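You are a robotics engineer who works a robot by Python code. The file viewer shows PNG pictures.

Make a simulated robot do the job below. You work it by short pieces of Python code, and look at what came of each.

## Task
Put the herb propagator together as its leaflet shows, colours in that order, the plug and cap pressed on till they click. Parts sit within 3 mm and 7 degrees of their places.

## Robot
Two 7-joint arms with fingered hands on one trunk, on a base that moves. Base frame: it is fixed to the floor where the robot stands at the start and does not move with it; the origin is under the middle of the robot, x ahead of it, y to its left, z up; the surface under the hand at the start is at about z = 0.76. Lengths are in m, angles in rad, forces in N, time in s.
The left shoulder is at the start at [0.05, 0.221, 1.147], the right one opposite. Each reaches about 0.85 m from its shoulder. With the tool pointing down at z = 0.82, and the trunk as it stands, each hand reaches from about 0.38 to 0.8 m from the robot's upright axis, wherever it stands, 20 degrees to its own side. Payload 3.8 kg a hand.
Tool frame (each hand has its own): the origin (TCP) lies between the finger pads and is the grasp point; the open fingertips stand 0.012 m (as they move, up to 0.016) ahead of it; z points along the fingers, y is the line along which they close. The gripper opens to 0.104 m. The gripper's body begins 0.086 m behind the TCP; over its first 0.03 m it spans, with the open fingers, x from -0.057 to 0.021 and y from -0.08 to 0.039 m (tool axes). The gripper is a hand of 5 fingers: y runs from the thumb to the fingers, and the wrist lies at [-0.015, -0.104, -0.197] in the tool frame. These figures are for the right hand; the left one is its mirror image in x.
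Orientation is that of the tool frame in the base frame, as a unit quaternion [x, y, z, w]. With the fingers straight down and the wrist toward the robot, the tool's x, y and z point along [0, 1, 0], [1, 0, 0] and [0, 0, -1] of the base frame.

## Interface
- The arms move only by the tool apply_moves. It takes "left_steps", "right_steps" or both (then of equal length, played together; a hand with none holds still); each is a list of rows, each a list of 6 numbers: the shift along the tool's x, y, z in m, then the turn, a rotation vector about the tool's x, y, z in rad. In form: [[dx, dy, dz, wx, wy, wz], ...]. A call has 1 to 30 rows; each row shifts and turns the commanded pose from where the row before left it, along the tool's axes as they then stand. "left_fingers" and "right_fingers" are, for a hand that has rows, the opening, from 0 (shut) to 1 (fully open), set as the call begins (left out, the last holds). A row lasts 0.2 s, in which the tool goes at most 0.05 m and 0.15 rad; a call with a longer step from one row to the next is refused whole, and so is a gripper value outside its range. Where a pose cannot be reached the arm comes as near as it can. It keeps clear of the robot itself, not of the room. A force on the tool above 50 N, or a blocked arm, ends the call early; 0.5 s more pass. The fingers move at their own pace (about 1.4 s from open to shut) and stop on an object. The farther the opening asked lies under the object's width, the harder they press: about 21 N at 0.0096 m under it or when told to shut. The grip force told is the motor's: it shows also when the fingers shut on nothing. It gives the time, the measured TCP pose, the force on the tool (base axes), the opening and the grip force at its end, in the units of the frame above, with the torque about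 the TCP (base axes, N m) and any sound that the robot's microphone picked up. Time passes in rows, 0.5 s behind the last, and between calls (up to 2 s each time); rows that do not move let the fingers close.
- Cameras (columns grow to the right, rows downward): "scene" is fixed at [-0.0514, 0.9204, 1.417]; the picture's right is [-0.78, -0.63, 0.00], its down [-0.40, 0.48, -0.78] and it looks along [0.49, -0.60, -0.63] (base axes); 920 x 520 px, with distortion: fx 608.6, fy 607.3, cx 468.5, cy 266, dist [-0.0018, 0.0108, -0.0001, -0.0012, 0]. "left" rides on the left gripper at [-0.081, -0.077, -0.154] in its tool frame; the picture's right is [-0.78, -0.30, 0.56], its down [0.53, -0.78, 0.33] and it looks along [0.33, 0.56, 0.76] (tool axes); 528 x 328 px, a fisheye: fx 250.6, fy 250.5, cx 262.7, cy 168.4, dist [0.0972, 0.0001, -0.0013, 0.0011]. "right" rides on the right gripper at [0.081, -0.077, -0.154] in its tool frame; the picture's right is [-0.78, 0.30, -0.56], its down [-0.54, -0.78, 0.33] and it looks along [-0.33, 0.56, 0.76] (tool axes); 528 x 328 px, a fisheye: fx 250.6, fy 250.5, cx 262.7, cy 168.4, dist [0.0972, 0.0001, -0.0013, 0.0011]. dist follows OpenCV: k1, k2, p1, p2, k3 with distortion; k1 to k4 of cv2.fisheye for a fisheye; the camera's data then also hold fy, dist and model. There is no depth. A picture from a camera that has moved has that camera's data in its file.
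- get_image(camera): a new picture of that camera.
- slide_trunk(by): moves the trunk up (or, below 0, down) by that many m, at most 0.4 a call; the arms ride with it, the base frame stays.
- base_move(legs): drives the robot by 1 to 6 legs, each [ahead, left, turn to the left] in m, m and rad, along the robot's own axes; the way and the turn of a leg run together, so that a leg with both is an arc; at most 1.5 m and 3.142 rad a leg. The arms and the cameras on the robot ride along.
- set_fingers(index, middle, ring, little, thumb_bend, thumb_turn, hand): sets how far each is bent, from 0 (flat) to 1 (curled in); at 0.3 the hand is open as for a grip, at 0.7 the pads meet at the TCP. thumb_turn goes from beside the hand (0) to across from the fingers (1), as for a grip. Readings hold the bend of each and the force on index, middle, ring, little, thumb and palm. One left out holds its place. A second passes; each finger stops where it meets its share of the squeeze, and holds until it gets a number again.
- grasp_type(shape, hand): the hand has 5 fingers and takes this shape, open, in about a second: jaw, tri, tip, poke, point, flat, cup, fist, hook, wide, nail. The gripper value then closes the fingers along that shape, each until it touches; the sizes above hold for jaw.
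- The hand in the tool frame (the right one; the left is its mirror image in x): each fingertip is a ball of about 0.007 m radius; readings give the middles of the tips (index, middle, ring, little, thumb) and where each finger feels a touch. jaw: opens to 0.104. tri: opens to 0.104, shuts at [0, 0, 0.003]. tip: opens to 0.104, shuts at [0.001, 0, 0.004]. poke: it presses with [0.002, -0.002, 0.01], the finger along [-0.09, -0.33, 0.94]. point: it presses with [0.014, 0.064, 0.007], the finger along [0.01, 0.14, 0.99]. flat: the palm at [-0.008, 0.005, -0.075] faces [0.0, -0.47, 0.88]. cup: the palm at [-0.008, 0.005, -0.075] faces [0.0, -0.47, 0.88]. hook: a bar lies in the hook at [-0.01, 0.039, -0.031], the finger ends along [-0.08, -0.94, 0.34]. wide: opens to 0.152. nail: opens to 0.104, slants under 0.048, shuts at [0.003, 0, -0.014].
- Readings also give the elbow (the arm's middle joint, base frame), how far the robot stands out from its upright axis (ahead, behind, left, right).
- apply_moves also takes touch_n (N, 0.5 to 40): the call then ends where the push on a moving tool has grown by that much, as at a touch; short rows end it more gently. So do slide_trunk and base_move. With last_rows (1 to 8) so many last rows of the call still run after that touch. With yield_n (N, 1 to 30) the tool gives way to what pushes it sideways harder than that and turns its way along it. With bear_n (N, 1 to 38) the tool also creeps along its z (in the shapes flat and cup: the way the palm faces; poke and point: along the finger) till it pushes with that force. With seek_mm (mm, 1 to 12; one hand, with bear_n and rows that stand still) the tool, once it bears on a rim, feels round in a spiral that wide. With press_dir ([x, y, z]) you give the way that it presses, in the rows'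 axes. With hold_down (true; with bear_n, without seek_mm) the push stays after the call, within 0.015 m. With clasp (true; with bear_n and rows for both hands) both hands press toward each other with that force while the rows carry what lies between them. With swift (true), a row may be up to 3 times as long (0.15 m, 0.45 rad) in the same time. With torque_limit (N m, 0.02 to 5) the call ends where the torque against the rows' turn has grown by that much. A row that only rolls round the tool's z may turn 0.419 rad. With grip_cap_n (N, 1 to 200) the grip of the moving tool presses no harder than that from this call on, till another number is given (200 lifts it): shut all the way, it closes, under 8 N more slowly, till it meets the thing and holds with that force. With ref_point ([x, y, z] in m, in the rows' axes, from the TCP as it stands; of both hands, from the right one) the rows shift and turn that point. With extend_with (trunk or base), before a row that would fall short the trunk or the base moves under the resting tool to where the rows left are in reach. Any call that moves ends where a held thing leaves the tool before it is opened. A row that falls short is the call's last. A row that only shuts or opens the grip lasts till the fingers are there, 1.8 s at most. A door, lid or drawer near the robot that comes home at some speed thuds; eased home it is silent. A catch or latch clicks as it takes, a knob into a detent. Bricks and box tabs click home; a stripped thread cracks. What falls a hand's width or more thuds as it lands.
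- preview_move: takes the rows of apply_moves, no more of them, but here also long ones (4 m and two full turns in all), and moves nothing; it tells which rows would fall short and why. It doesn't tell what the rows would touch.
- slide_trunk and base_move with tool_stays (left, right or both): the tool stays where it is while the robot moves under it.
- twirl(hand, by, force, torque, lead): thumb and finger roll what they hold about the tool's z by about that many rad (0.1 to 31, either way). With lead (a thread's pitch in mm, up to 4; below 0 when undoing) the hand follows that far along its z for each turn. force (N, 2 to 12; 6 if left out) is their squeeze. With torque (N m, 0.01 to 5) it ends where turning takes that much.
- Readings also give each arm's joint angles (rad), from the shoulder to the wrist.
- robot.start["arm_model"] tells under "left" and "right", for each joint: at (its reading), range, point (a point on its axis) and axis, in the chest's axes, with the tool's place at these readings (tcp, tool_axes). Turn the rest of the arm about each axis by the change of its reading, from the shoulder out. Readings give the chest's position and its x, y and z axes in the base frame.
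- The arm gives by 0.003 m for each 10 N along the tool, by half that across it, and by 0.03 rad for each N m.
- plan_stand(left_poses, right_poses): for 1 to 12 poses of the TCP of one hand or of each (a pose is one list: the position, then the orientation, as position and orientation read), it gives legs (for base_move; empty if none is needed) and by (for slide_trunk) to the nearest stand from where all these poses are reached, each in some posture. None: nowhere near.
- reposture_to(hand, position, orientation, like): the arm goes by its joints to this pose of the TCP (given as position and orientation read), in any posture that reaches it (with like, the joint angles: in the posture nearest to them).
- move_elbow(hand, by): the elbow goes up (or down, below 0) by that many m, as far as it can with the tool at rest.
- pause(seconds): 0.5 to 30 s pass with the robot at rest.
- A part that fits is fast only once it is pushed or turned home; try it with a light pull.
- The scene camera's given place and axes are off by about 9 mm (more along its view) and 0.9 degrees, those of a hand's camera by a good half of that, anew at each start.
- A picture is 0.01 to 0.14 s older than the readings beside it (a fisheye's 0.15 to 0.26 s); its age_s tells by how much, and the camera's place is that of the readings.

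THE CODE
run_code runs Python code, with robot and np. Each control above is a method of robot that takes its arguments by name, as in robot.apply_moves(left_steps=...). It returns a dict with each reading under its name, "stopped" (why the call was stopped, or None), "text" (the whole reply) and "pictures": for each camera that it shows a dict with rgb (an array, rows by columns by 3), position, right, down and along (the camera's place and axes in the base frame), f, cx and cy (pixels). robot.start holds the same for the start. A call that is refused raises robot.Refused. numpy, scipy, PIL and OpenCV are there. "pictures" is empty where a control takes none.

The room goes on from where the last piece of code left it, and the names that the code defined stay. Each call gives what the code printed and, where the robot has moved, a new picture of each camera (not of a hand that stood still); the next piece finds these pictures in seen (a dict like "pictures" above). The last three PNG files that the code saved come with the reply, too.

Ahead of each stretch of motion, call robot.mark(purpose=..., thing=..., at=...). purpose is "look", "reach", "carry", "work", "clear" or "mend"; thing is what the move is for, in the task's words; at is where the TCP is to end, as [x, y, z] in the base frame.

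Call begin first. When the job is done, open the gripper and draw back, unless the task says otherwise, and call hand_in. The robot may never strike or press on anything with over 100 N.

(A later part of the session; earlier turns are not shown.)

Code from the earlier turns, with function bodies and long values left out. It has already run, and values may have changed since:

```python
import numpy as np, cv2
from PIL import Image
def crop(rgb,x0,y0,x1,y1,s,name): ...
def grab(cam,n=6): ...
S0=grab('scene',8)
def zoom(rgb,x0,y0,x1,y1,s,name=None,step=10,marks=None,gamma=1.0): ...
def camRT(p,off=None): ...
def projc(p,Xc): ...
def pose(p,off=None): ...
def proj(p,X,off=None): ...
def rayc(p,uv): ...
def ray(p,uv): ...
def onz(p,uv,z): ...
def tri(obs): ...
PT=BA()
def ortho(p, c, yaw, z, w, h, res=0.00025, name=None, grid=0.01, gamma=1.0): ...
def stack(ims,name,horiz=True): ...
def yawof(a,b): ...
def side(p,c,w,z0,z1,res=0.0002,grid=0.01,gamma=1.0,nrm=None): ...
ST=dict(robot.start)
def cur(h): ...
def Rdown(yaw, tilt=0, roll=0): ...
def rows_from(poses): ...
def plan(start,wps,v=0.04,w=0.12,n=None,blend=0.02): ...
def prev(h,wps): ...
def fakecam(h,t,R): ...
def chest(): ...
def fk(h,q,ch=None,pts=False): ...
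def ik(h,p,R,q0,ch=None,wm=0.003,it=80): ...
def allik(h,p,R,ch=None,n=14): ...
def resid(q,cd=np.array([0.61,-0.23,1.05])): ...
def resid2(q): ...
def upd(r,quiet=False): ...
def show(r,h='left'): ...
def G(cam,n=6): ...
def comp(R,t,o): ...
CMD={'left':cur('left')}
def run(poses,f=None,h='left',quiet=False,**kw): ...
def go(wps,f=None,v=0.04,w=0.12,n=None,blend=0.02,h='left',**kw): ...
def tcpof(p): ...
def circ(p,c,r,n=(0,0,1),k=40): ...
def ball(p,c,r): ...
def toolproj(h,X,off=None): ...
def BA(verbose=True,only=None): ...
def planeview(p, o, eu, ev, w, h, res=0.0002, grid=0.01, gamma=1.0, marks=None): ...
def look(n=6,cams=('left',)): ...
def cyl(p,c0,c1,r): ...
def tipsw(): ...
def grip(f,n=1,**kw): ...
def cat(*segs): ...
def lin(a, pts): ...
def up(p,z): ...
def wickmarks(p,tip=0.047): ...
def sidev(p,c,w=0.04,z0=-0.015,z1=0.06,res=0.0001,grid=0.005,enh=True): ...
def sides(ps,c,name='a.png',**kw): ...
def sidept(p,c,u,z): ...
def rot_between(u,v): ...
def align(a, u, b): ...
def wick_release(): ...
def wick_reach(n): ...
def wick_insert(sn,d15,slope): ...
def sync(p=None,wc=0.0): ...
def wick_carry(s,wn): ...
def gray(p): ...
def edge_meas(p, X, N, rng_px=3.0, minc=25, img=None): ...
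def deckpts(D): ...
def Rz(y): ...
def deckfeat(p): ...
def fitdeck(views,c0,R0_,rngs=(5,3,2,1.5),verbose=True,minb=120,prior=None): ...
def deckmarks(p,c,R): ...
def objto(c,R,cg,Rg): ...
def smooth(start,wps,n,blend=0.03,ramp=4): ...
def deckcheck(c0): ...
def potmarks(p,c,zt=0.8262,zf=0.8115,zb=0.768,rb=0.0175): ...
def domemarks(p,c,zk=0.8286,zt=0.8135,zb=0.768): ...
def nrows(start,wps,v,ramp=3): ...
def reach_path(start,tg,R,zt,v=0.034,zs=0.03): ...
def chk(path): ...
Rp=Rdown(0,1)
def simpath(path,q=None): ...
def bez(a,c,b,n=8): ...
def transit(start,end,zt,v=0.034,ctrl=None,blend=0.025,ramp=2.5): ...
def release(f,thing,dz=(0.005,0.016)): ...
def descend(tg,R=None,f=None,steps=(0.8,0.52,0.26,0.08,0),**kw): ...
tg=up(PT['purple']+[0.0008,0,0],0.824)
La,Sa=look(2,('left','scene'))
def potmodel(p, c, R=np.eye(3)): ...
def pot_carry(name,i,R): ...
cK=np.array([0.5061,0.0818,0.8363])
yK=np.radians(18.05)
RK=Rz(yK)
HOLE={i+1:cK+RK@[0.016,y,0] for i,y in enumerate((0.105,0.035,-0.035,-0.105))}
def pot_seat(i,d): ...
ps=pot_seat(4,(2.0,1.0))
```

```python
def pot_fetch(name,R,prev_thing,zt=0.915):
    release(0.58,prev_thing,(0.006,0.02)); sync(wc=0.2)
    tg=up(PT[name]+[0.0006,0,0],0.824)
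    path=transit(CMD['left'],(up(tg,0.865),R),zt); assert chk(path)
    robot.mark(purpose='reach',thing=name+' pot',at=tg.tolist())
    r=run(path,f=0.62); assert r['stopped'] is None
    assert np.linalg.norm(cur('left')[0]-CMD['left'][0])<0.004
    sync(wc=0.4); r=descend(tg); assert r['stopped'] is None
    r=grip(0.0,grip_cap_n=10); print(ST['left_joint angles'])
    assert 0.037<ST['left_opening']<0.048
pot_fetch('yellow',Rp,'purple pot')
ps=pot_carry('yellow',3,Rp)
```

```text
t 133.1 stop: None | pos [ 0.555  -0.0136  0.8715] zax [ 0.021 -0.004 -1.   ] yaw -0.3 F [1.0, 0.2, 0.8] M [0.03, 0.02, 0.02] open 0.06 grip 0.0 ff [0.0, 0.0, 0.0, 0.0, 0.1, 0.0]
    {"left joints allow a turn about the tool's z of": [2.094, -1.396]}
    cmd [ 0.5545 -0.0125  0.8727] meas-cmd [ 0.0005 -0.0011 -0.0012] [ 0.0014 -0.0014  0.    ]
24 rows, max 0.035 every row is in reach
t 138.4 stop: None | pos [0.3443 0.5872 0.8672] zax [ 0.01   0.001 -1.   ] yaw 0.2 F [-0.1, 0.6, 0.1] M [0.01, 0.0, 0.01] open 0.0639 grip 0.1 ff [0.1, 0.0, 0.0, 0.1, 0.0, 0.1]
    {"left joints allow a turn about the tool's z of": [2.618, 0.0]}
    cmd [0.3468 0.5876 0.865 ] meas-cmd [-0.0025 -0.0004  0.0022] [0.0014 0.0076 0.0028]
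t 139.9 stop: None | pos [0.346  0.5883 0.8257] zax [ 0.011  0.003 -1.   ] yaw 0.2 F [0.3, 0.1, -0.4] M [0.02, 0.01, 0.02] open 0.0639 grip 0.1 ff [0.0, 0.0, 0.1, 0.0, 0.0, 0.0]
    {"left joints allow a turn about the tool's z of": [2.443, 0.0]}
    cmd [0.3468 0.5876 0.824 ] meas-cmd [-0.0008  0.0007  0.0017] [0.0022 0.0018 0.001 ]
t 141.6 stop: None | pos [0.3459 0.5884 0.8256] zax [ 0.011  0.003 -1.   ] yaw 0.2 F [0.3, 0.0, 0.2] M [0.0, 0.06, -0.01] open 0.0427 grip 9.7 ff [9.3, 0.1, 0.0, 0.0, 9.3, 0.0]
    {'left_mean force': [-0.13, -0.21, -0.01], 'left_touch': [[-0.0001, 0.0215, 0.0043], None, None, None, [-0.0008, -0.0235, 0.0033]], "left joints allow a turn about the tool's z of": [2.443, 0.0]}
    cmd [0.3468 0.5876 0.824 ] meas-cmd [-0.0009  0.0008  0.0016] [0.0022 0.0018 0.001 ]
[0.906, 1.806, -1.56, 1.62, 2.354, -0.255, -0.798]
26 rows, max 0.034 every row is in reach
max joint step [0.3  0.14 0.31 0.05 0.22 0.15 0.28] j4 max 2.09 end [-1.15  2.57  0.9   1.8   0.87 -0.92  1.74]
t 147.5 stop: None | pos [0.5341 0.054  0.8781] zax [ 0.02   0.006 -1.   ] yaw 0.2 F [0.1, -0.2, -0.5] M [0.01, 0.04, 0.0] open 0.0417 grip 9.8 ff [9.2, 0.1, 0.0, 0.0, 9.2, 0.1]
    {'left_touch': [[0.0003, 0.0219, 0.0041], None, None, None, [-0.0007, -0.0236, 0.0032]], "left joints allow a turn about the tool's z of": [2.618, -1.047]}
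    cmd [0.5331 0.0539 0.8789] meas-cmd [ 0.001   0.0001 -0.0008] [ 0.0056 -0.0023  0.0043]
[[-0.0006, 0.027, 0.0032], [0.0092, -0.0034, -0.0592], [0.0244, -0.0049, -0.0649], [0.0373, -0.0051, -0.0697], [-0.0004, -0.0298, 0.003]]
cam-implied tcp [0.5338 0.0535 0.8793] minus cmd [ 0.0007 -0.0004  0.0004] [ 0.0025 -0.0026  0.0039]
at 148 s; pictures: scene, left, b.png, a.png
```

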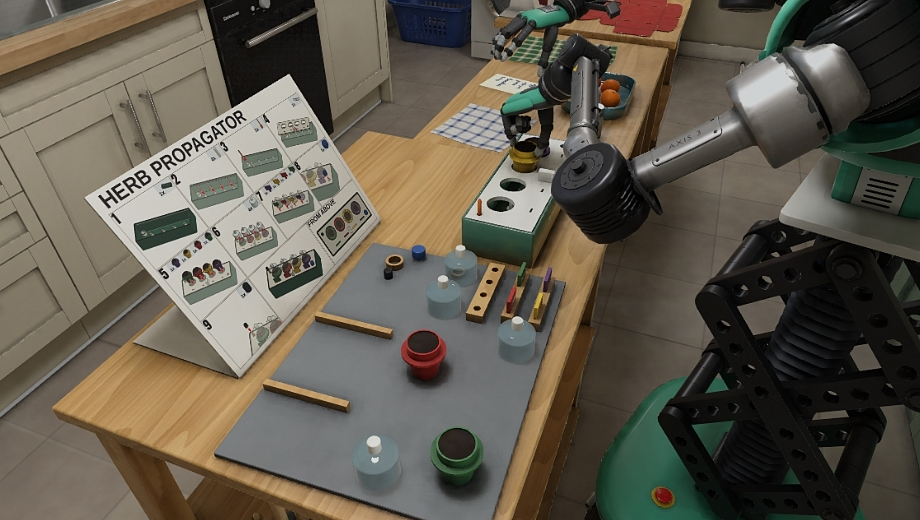

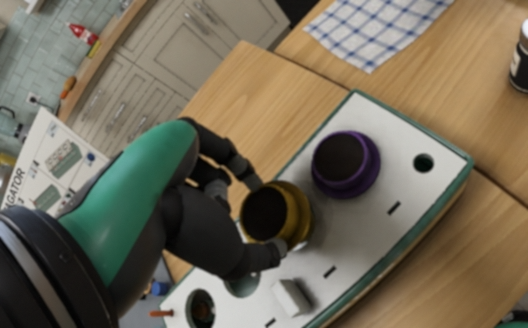

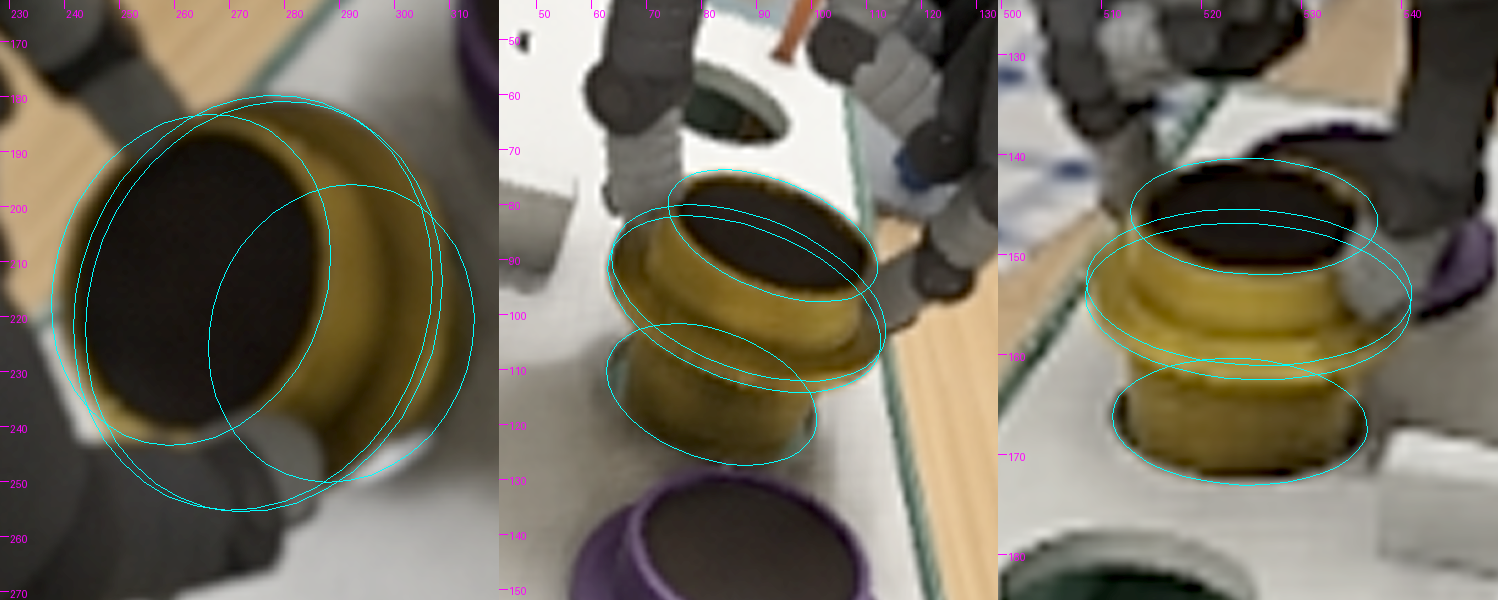

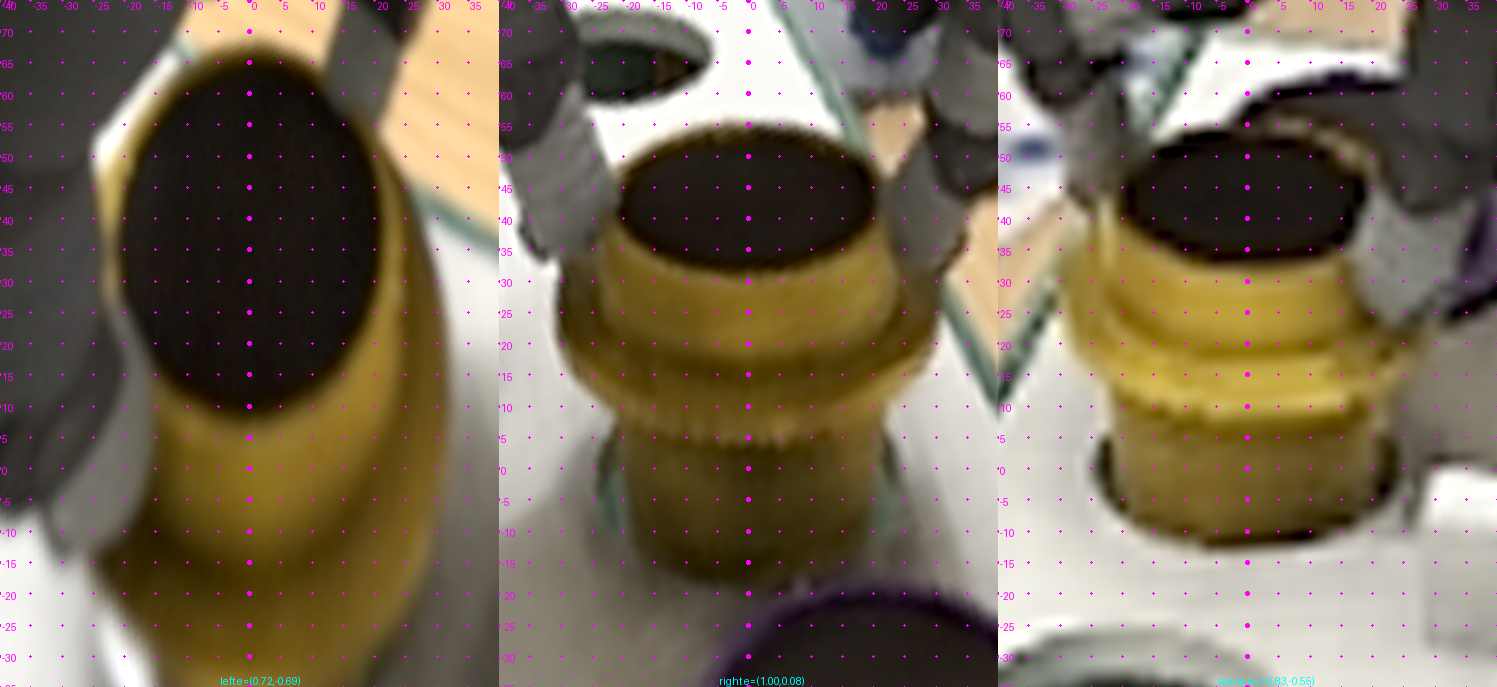

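```python
ps=pot_seat(3,(0,0))
Image.open('b.png').save('c.png')
assert abs(cur('left')[0][2]-0.853)<0.0035
pot_fetch('red',Rp,'yellow pot')
ps=pot_carry('red',2,Rp)
```

```text
t 150.1 stop: stopped in row 9 (left hand): the force on the tool changed by as much as was asked; the commanded pose now lies on the row's line, as far along as the tool got | pos [0.5314 0.0539 0.8542] zax [ 0.018  0.004 -1.   ] yaw 0.2 F [0.4, -0.1, 0.9] M [0.02, 0.07, -0.02] open 0.0418 grip 10.4 ff [9.6, 0.0, 0.1, 0.1, 9.3, 0.0]
    {'left_touch': [[0.0001, 0.0218, 0.0042], None, None, None, [-0.0007, -0.0235, 0.0032]], "left joints allow a turn about the tool's z of": [2.443, -1.222], 'stopped in row 9 (left hand)': "the force on the tool changed by as much as was asked; the commanded pose now lies on the row's line, as far along as the tool got"}
    cmd [0.5314 0.0539 0.8542] meas-cmd [0. 0. 0.] [0. 0. 0.]
cam-implied tcp [0.5336 0.0541 0.854 ] minus cmd [ 0.0022  0.0002 -0.0002] [-0.0035 -0.0015  0.    ]
t 152.1 stop: None | pos [0.5338 0.0536 0.873 ] zax [ 0.021  0.001 -1.   ] yaw 0.2 F [0.6, 0.5, -1.2] M [0.01, 0.02, -0.02] open 0.0612 grip 0.0 ff [0.1, 0.0, 0.0, 0.0, 0.0, 0.0]
    {"left joints allow a turn about the tool's z of": [2.618, -2.269]}
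    cmd [0.5314 0.0539 0.8742] meas-cmd [ 0.0024 -0.0003 -0.0012] [-0.0028 -0.0028 -0.0014]
20 rows, max 0.034 every row is in reach
t 156.5 stop: None | pos [0.3738 0.5134 0.8643] zax [ 0.017 -0.003 -1.   ] yaw 0.2 F [0.2, -0.4, 0.1] M [-0.04, 0.03, 0.01] open 0.0644 grip 0.0 ff [0.1, 0.0, 0.0, 0.0, 0.0, 0.0]
    {"left joints allow a turn about the tool's z of": [0.0, 0.0]}
    cmd [0.3727 0.5122 0.865 ] meas-cmd [ 0.0011  0.0012 -0.0007] [-0.0029  0.0005  0.0028]
t 157.9 stop: None | pos [0.3729 0.5122 0.8229] zax [ 0.016 -0.001 -1.   ] yaw 0.2 F [-0.3, -0.5, -0.2] M [0.04, 0.03, -0.01] open 0.0644 grip 0.0 ff [0.0, 0.1, 0.0, 0.1, 0.0, 0.1]
    {"left joints allow a turn about the tool's z of": [0.0, 0.0]}
    cmd [0.3727 0.5122 0.824 ] meas-cmd [ 0.0002  0.     -0.0011] [0.0002 0.0008 0.001 ]
t 159.6 stop: None | pos [0.3729 0.5124 0.8229] zax [ 0.017 -0.003 -1.   ] yaw 0.2 F [-0.2, -0.3, -0.9] M [-0.02, -0.01, 0.0] open 0.0417 grip 10.7 ff [9.8, 0.0, 0.0, 0.0, 9.8, 0.0]
    {'left_mean force': [0.11, -0.1, 0.12], 'left_touch': [[-0.0012, 0.0219, 0.0045], None, None, None, [0.0009, -0.0255, 0.003]], "left joints allow a turn about the tool's z of": [0.0, 0.0]}
    cmd [0.3727 0.5122 0.824 ] meas-cmd [ 0.0002  0.0002 -0.0011] [-0.0012 -0.0006  0.0009]
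[0.421, 1.801, -1.117, 1.819, 1.344, -0.124, 0.333]
21 rows, max 0.034 every row is in reach
max joint step [0.16 0.35 0.19 0.05 0.21 0.31 0.26] j4 max 2.09 end [ 0.63  0.61 -0.79  1.93  0.33 -1.4   0.86]
t 164.5 stop: None | pos [0.5111 0.1209 0.8764] zax [ 0.018  0.001 -1.   ] yaw -0.3 F [-0.1, 0.3, -0.8] M [0.0, 0.0, -0.02] open 0.0415 grip 10.1 ff [9.4, 0.0, 0.0, 0.1, 9.6, 0.0]
    {'left_touch': [[-0.0012, 0.0211, 0.0045], None, None, None, [0.0005, -0.0248, 0.0029]], "left joints allow a turn about the tool's z of": [3.665, -1.396]}
    cmd [0.5122 0.1202 0.8774] meas-cmd [-0.0011  0.0007 -0.001 ] [ 0.0015 -0.0009 -0.0056]
[[0.0, 0.0263, 0.0047], [0.0088, -0.0021, -0.0576], [0.0255, -0.0041, -0.0659], [0.0367, -0.0053, -0.0697], [-0.0001, -0.0307, 0.0025]]
cam-implied tcp [0.5103 0.1201 0.8778] minus cmd [-0.0019 -0.0001  0.0004] [ 0.0012 -0.0008 -0.0036]
at 164 s; pictures: scene, left, c.png, b.png, a.png
```

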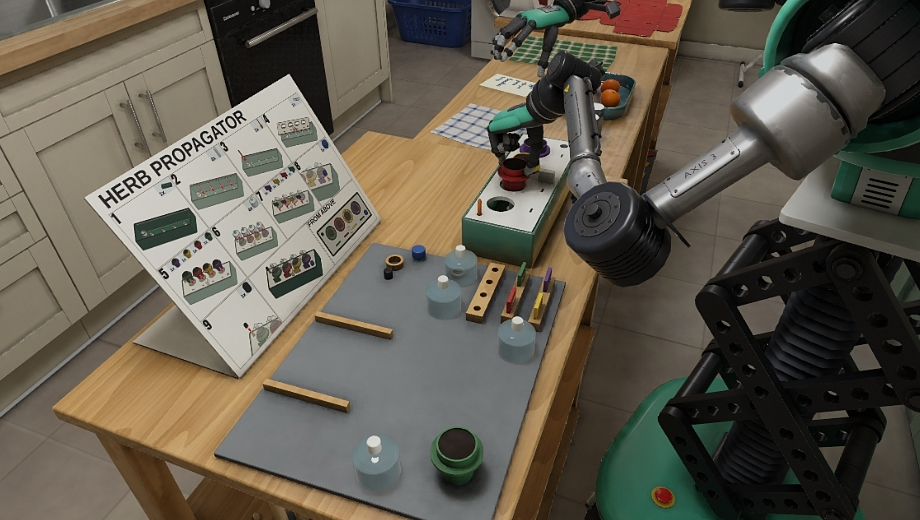

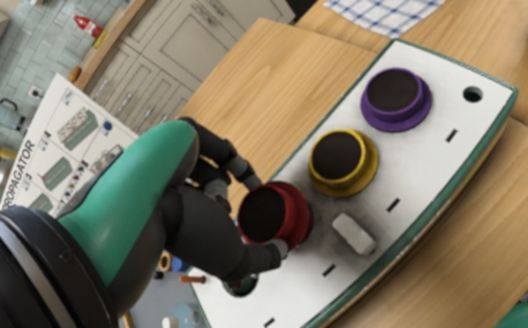

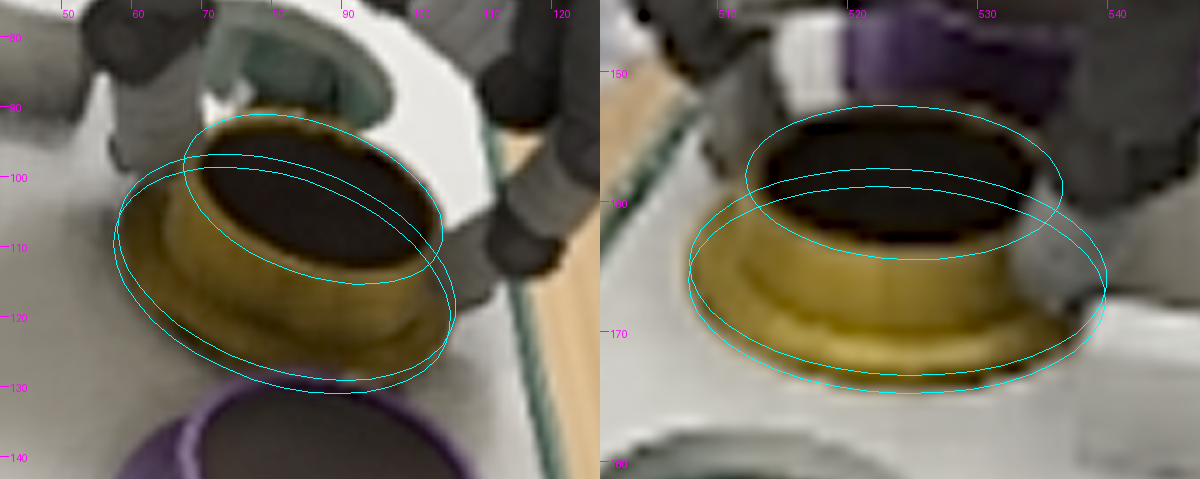

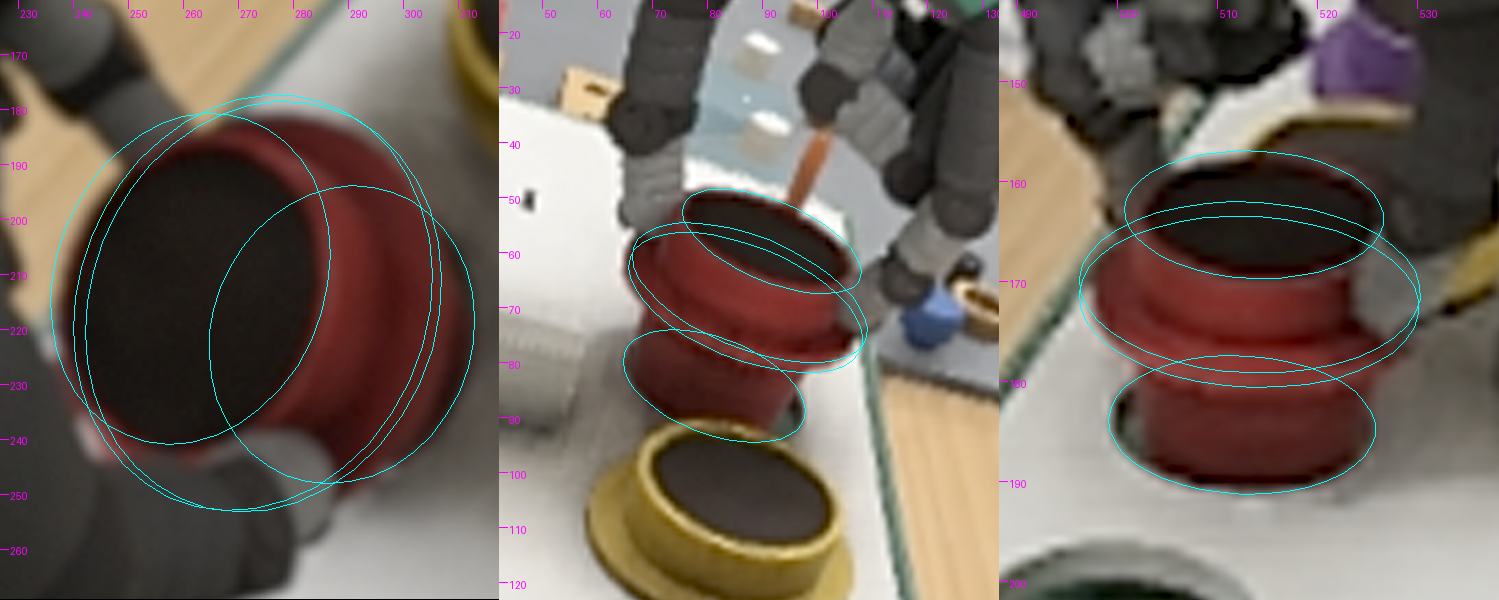

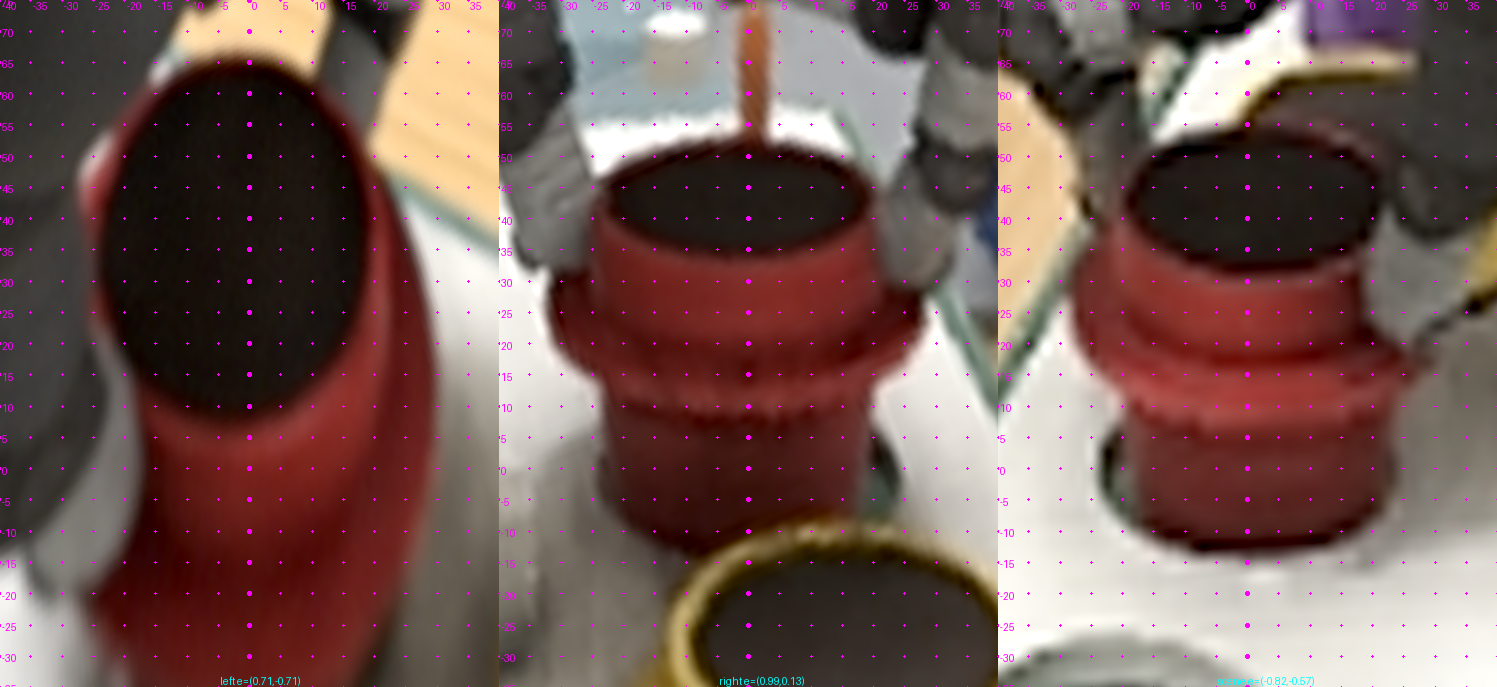

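```python
ps=pot_seat(2,(2.2,-0.5))
for yw in (-20,-10,0,15,30,45):
    st=(CMD['left'][0]+[0,0,0.02],CMD['left'][1])
    path=cat([CMD['left'],st],transit(st,(up(PT['green'],0.865),Rdown(yw,1)),0.915)); path=cat(path,lin(path[-1],[up(PT['green'],z) for z in (0.845,0.824)]))
    print(yw,end=' '); chk(path); Q=simpath(path); print('    min|j6|',np.abs(Q[:,5]).min().round(2))
```

```text
t 166.9 stop: stopped in row 9 (left hand): the force on the tool changed by as much as was asked; the commanded pose now lies on the row's line, as far along as the tool got | pos [0.5123 0.1186 0.8512] zax [ 0.017  0.003 -1.   ] yaw -0.3 F [0.1, -0.3, -0.1] M [0.0, 0.04, 0.0] open 0.0408 grip 9.9 ff [9.5, 0.0, 0.1, 0.1, 9.4, 0.1]
    {'left_touch': [[0.0002, 0.0207, 0.0043], None, None, None, [0.0005, -0.0258, 0.0026]], "left joints allow a turn about the tool's z of": [3.491, -1.571], 'stopped in row 9 (left hand)': "the force on the tool changed by as much as was asked; the commanded pose now lies on the row's line, as far along as the tool got"}
    cmd [0.5123 0.1186 0.8512] meas-cmd [0. 0. 0.] [0. 0. 0.]
cam-implied tcp [0.5118 0.1195 0.8517] minus cmd [-0.0005  0.0009  0.0005] [-0.0016 -0.0012  0.0017]
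-20 26 rows, max 0.034 every row is in reach
max joint step [0.26 0.21 0.24 0.07 0.38 0.21 0.43] j4 max 2.1 end [ 1.35  2.   -2.    1.54  2.69 -0.65 -1.61]
    min|j6| 0.2
-10 26 rows, max 0.034 every row is in reach
max joint step [0.19 0.22 0.12 0.06 0.13 0.28 0.1 ] j4 max 2.12 end [-0.24  2.05 -1.14  1.63  1.07  0.7   0.65]
    min|j6| 0.13
0 26 rows, max 0.034 every row is in reach
max joint step [0.12 0.22 0.14 0.06 0.08 0.22 0.09] j4 max 2.14 end [ 0.19  2.02 -1.37  1.71  0.98  0.46  0.73]
    min|j6| 0.01
15 26 rows, max 0.034 every row is in reach
max joint step [0.13 0.24 0.15 0.05 0.07 0.22 0.15] j4 max 2.17 end [ 0.87  2.05 -1.77  1.83  0.62  0.08  1.08]
    min|j6| 0.02
30 26 rows, max 0.034 every row is in reach
max joint step [0.13 0.26 0.15 0.04 0.06 0.21 0.18] j4 max 2.2 end [ 0.98  2.08 -1.82  1.92  0.24 -0.18  1.62]
    min|j6| 0.1
45 26 rows, max 0.034 every row is in reach
max joint step [0.13 0.26 0.14 0.04 0.07 0.18 0.19] j4 max 2.23 end [ 0.74  2.04 -1.65  1.99  0.15 -0.41  2.03]
    min|j6| 0.31
at 167 s; pictures: scene, left, b.png
```

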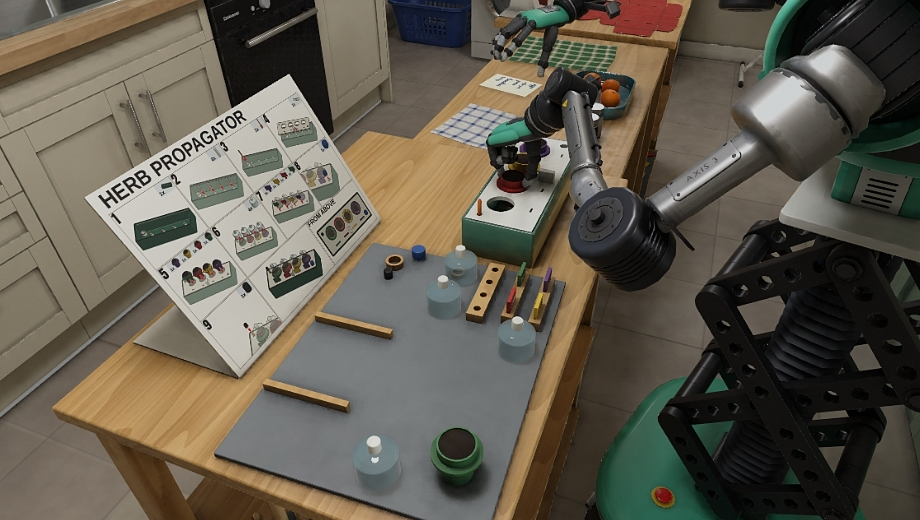

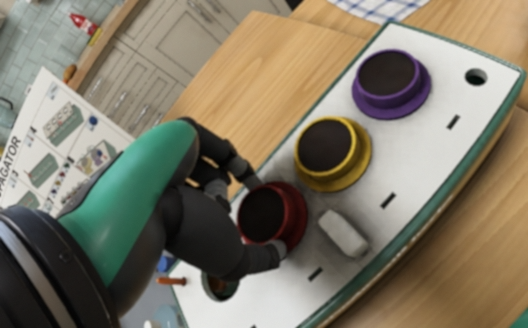

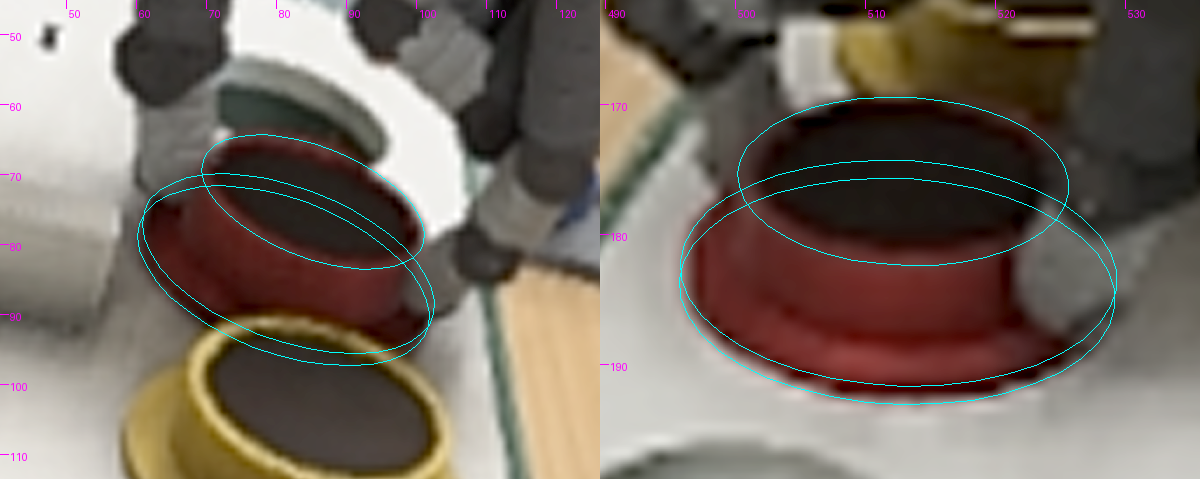

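```python
pot_fetch('green',Rdown(42,1),'red pot')
ps=pot_carry('green',1,Rdown(-10,1))
```

```text
t 168.8 stop: None | pos [0.5107 0.1197 0.8711] zax [ 0.018  0.001 -1.   ] yaw -0.3 F [-0.7, -1.0, 1.2] M [-0.01, 0.01, -0.01] open 0.06 grip 0.0 ff [0.0, 0.0, 0.1, 0.1, 0.0, 0.0]
    {"left joints allow a turn about the tool's z of": [3.665, -1.047]}
    cmd [0.5123 0.1186 0.8712] meas-cmd [-0.0016  0.0011 -0.0001] [-0.0014 -0.0014 -0.    ]
22 rows, max 0.035 every row is in reach
t 173.6 stop: None | pos [0.2346 0.6043 0.8636] zax [ 0.013  0.01  -1.   ] yaw 42.1 F [-0.1, -0.1, -0.3] M [0.0, -0.02, -0.05] open 0.0647 grip 0.1 ff [0.0, 0.0, 0.0, 0.0, 0.0, 0.0]
    {"left joints allow a turn about the tool's z of": [6.283, -2.269]}
    cmd [0.2334 0.6061 0.865 ] meas-cmd [ 0.0012 -0.0018 -0.0014] [-0.0022 -0.      0.0017]
t 175.0 stop: None | pos [0.2339 0.6067 0.8235] zax [ 0.013  0.01  -1.   ] yaw 42.1 F [0.7, -0.8, -0.8] M [0.02, 0.0, 0.0] open 0.0647 grip 0.2 ff [0.0, 0.0, 0.0, 0.0, 0.0, 0.1]
    {"left joints allow a turn about the tool's z of": [6.283, -2.443]}
    cmd [0.2334 0.6061 0.824 ] meas-cmd [ 0.0005  0.0006 -0.0005] [-0.0003 -0.0002  0.0014]
t 176.7 stop: None | pos [0.2338 0.6068 0.8234] zax [ 0.012  0.008 -1.   ] yaw 42.1 F [-0.7, 0.1, -0.2] M [0.01, 0.02, 0.01] open 0.0414 grip 10.4 ff [9.6, 0.0, 0.0, 0.0, 9.7, 0.0]
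    {'left_mean force': [-0.15, 0.04, 0.03], 'left_touch': [[-0.0004, 0.0224, 0.0038], None, None, None, [-0.0015, -0.0254, 0.0026]], "left joints allow a turn about the tool's z of": [6.283, -2.443]}
    cmd [0.2334 0.6061 0.824 ] meas-cmd [ 0.0004  0.0007 -0.0006] [-0.0021  0.0006  0.0014]
[0.812, 2.049, -1.702, 1.974, 0.166, -0.361, 1.943]
24 rows, max 0.033 every row is in reach
max joint step [0.12 0.1  0.13 0.05 0.11 0.05 0.05] j4 max 2.22 end [-0.91  2.47  0.43  2.03  0.61 -0.53  1.78]
t 181.9 stop: None | pos [0.4891 0.1883 0.8759] zax [ 0.018 -0.    -1.   ] yaw -9.7 F [0.2, -0.4, -0.5] M [0.01, 0.0, 0.01] open 0.0401 grip 9.9 ff [9.5, 0.0, 0.1, 0.0, 9.5, 0.0]
    {'left_touch': [[0.0005, 0.022, 0.0039], None, None, None, [0.0005, -0.0236, 0.0035]], "left joints allow a turn about the tool's z of": [1.745, -0.873]}
    cmd [0.4904 0.1873 0.8776] meas-cmd [-0.0013  0.001  -0.0017] [ 0.0028 -0.0012  0.006 ]
[[0.0013, 0.0263, 0.0041], [0.0091, -0.0022, -0.0579], [0.0244, -0.0035, -0.0668], [0.0371, -0.0055, -0.0712], [-0.0005, -0.0304, 0.0036]]
cam-implied tcp [0.4906 0.1876 0.8763] minus cmd [ 0.0002  0.0004 -0.0013] [ 0.0011 -0.0016  0.0078]
at 182 s; pictures: scene, left, b.png, a.png
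```

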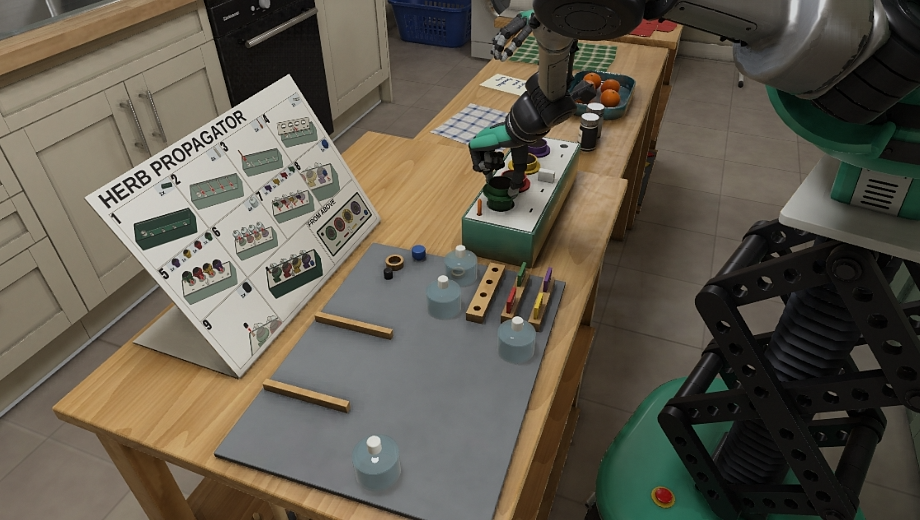

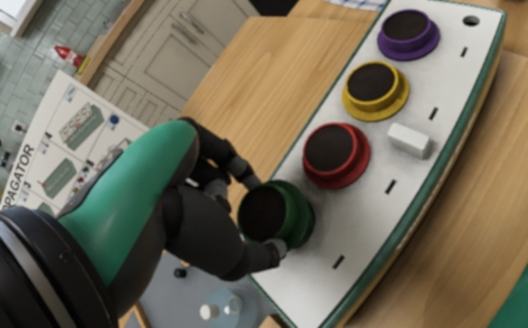

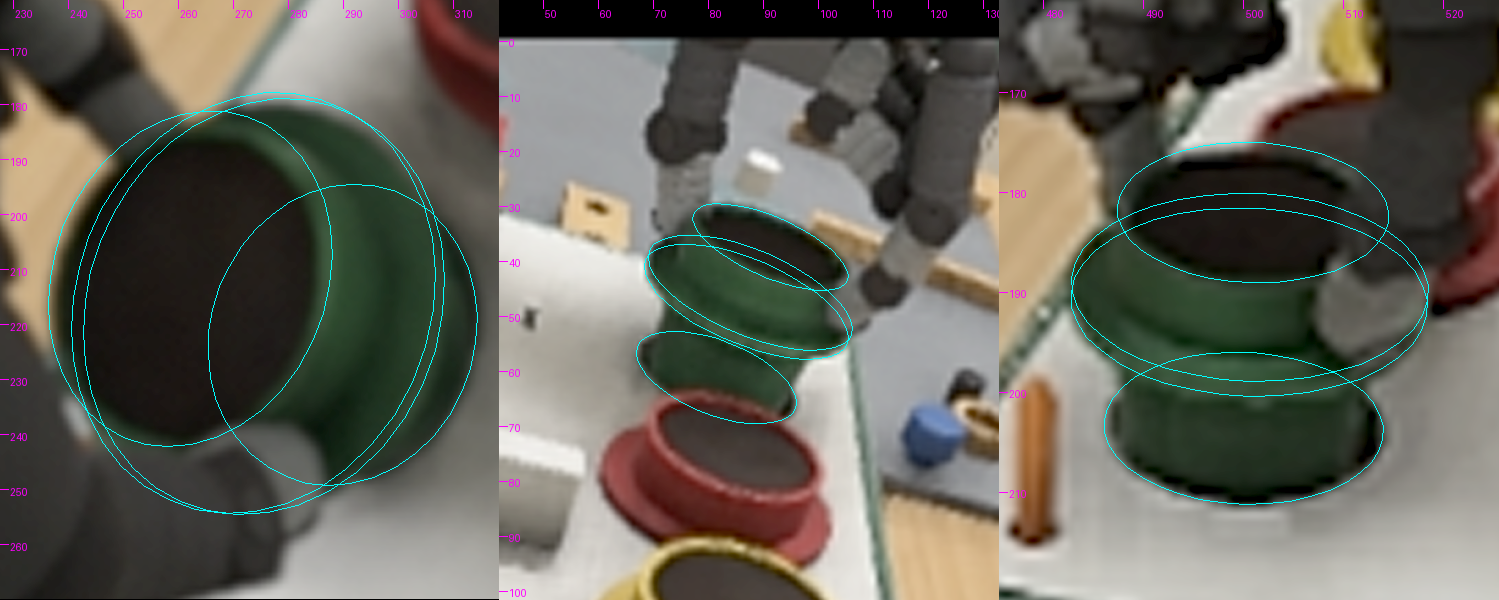

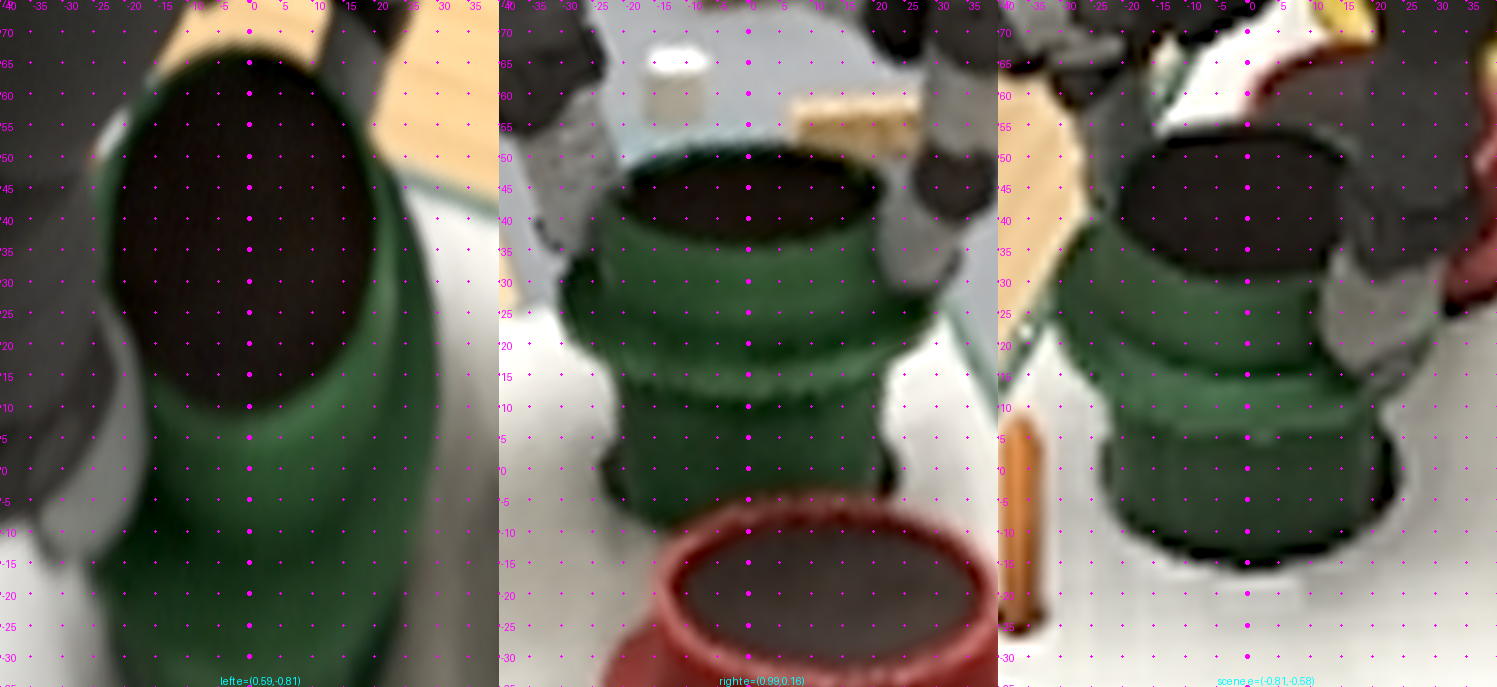

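```python
ps=pot_seat(1,(-0.2,-1.1)); print(ST['left_joint angles'],ST['left_elbow'])
print({n:PT[n] for n in ('d1','d2','d3','d4')})
```

```text
t 184.4 stop: stopped in row 9 (left hand): the force on the tool changed by as much as was asked; the commanded pose now lies on the row's line, as far along as the tool got | pos [0.4913 0.1857 0.85  ] zax [ 0.018 -0.    -1.   ] yaw -9.7 F [0.1, 0.5, 0.1] M [0.0, 0.04, -0.03] open 0.0408 grip 10.2 ff [9.8, 0.0, 0.0, 0.0, 9.6, 0.0]
    {'left_touch': [[0.0012, 0.0208, 0.0048], None, None, None, [0.0006, -0.0236, 0.003]], "left joints allow a turn about the tool's z of": [1.396, -0.698], 'stopped in row 9 (left hand)': "the force on the tool changed by as much as was asked; the commanded pose now lies on the row's line, as far along as the tool got"}
    cmd [0.4913 0.1857 0.85  ] meas-cmd [0. 0. 0.] [0. 0. 0.]
cam-implied tcp [0.4911 0.1868 0.8513] minus cmd [-0.0002  0.0011  0.0013] [-0.0015  0.0007  0.0014]
[-1.079, 2.37, 0.564, 1.995, 0.569, -0.611, 1.693] [0.2445, 0.4153, 1.271]
{'d1': array([0.4661, 0.3225, 0.8288]), 'd2': array([0.4376, 0.3978, 0.8285]), 'd3': array([0.2968, 0.3996, 0.8287]), 'd4': array([0.3065, 0.6656, 0.8286])}
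at 184 s; pictures: scene, left, b.png
```

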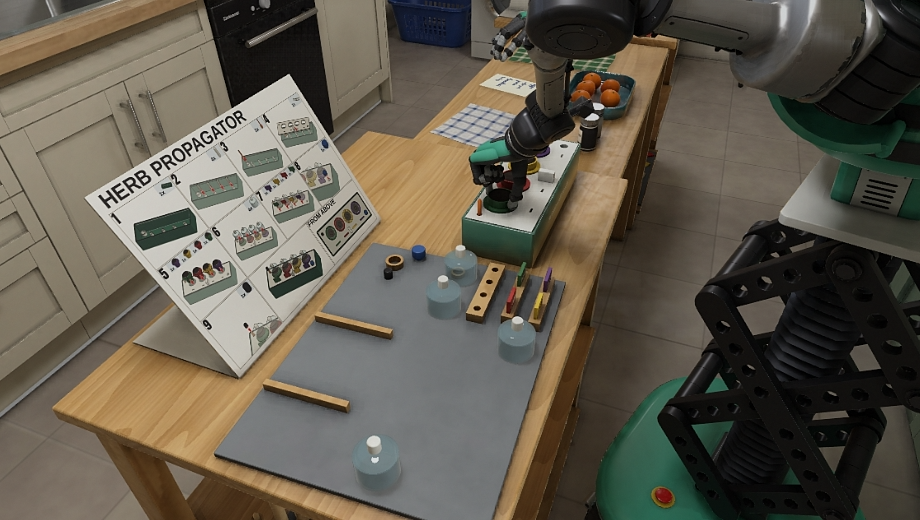

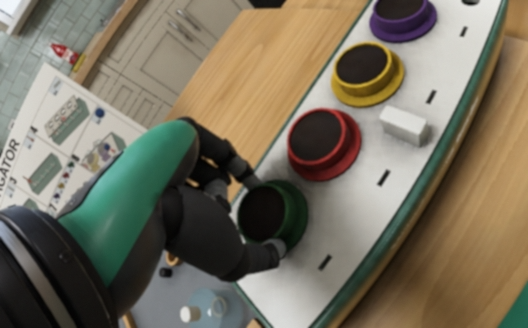

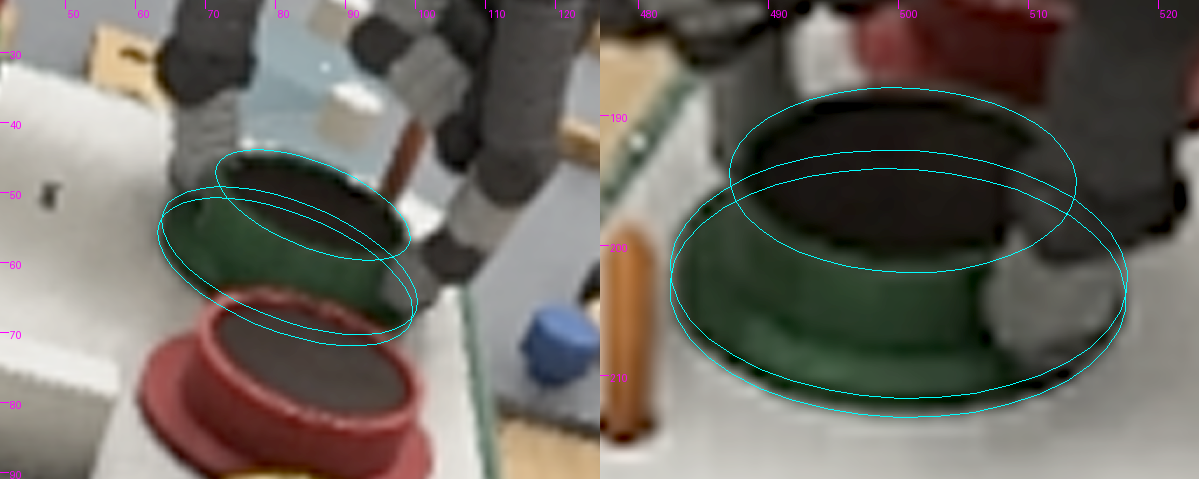

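```python
ps=look(3,('left','right','scene'))
for p in ps:
    Image.fromarray(p['rgb']).resize((p['rgb'].shape[1]*2,p['rgb'].shape[0]*2),Image.LANCZOS).save(p['cam']+'.png')
```

```text
cam-implied tcp [0.4911 0.1868 0.8513] minus cmd [-0.0002  0.0011  0.0013] [-0.0015  0.0007  0.0014]
at 184 s; pictures: left.png, right.png, scene.png
```

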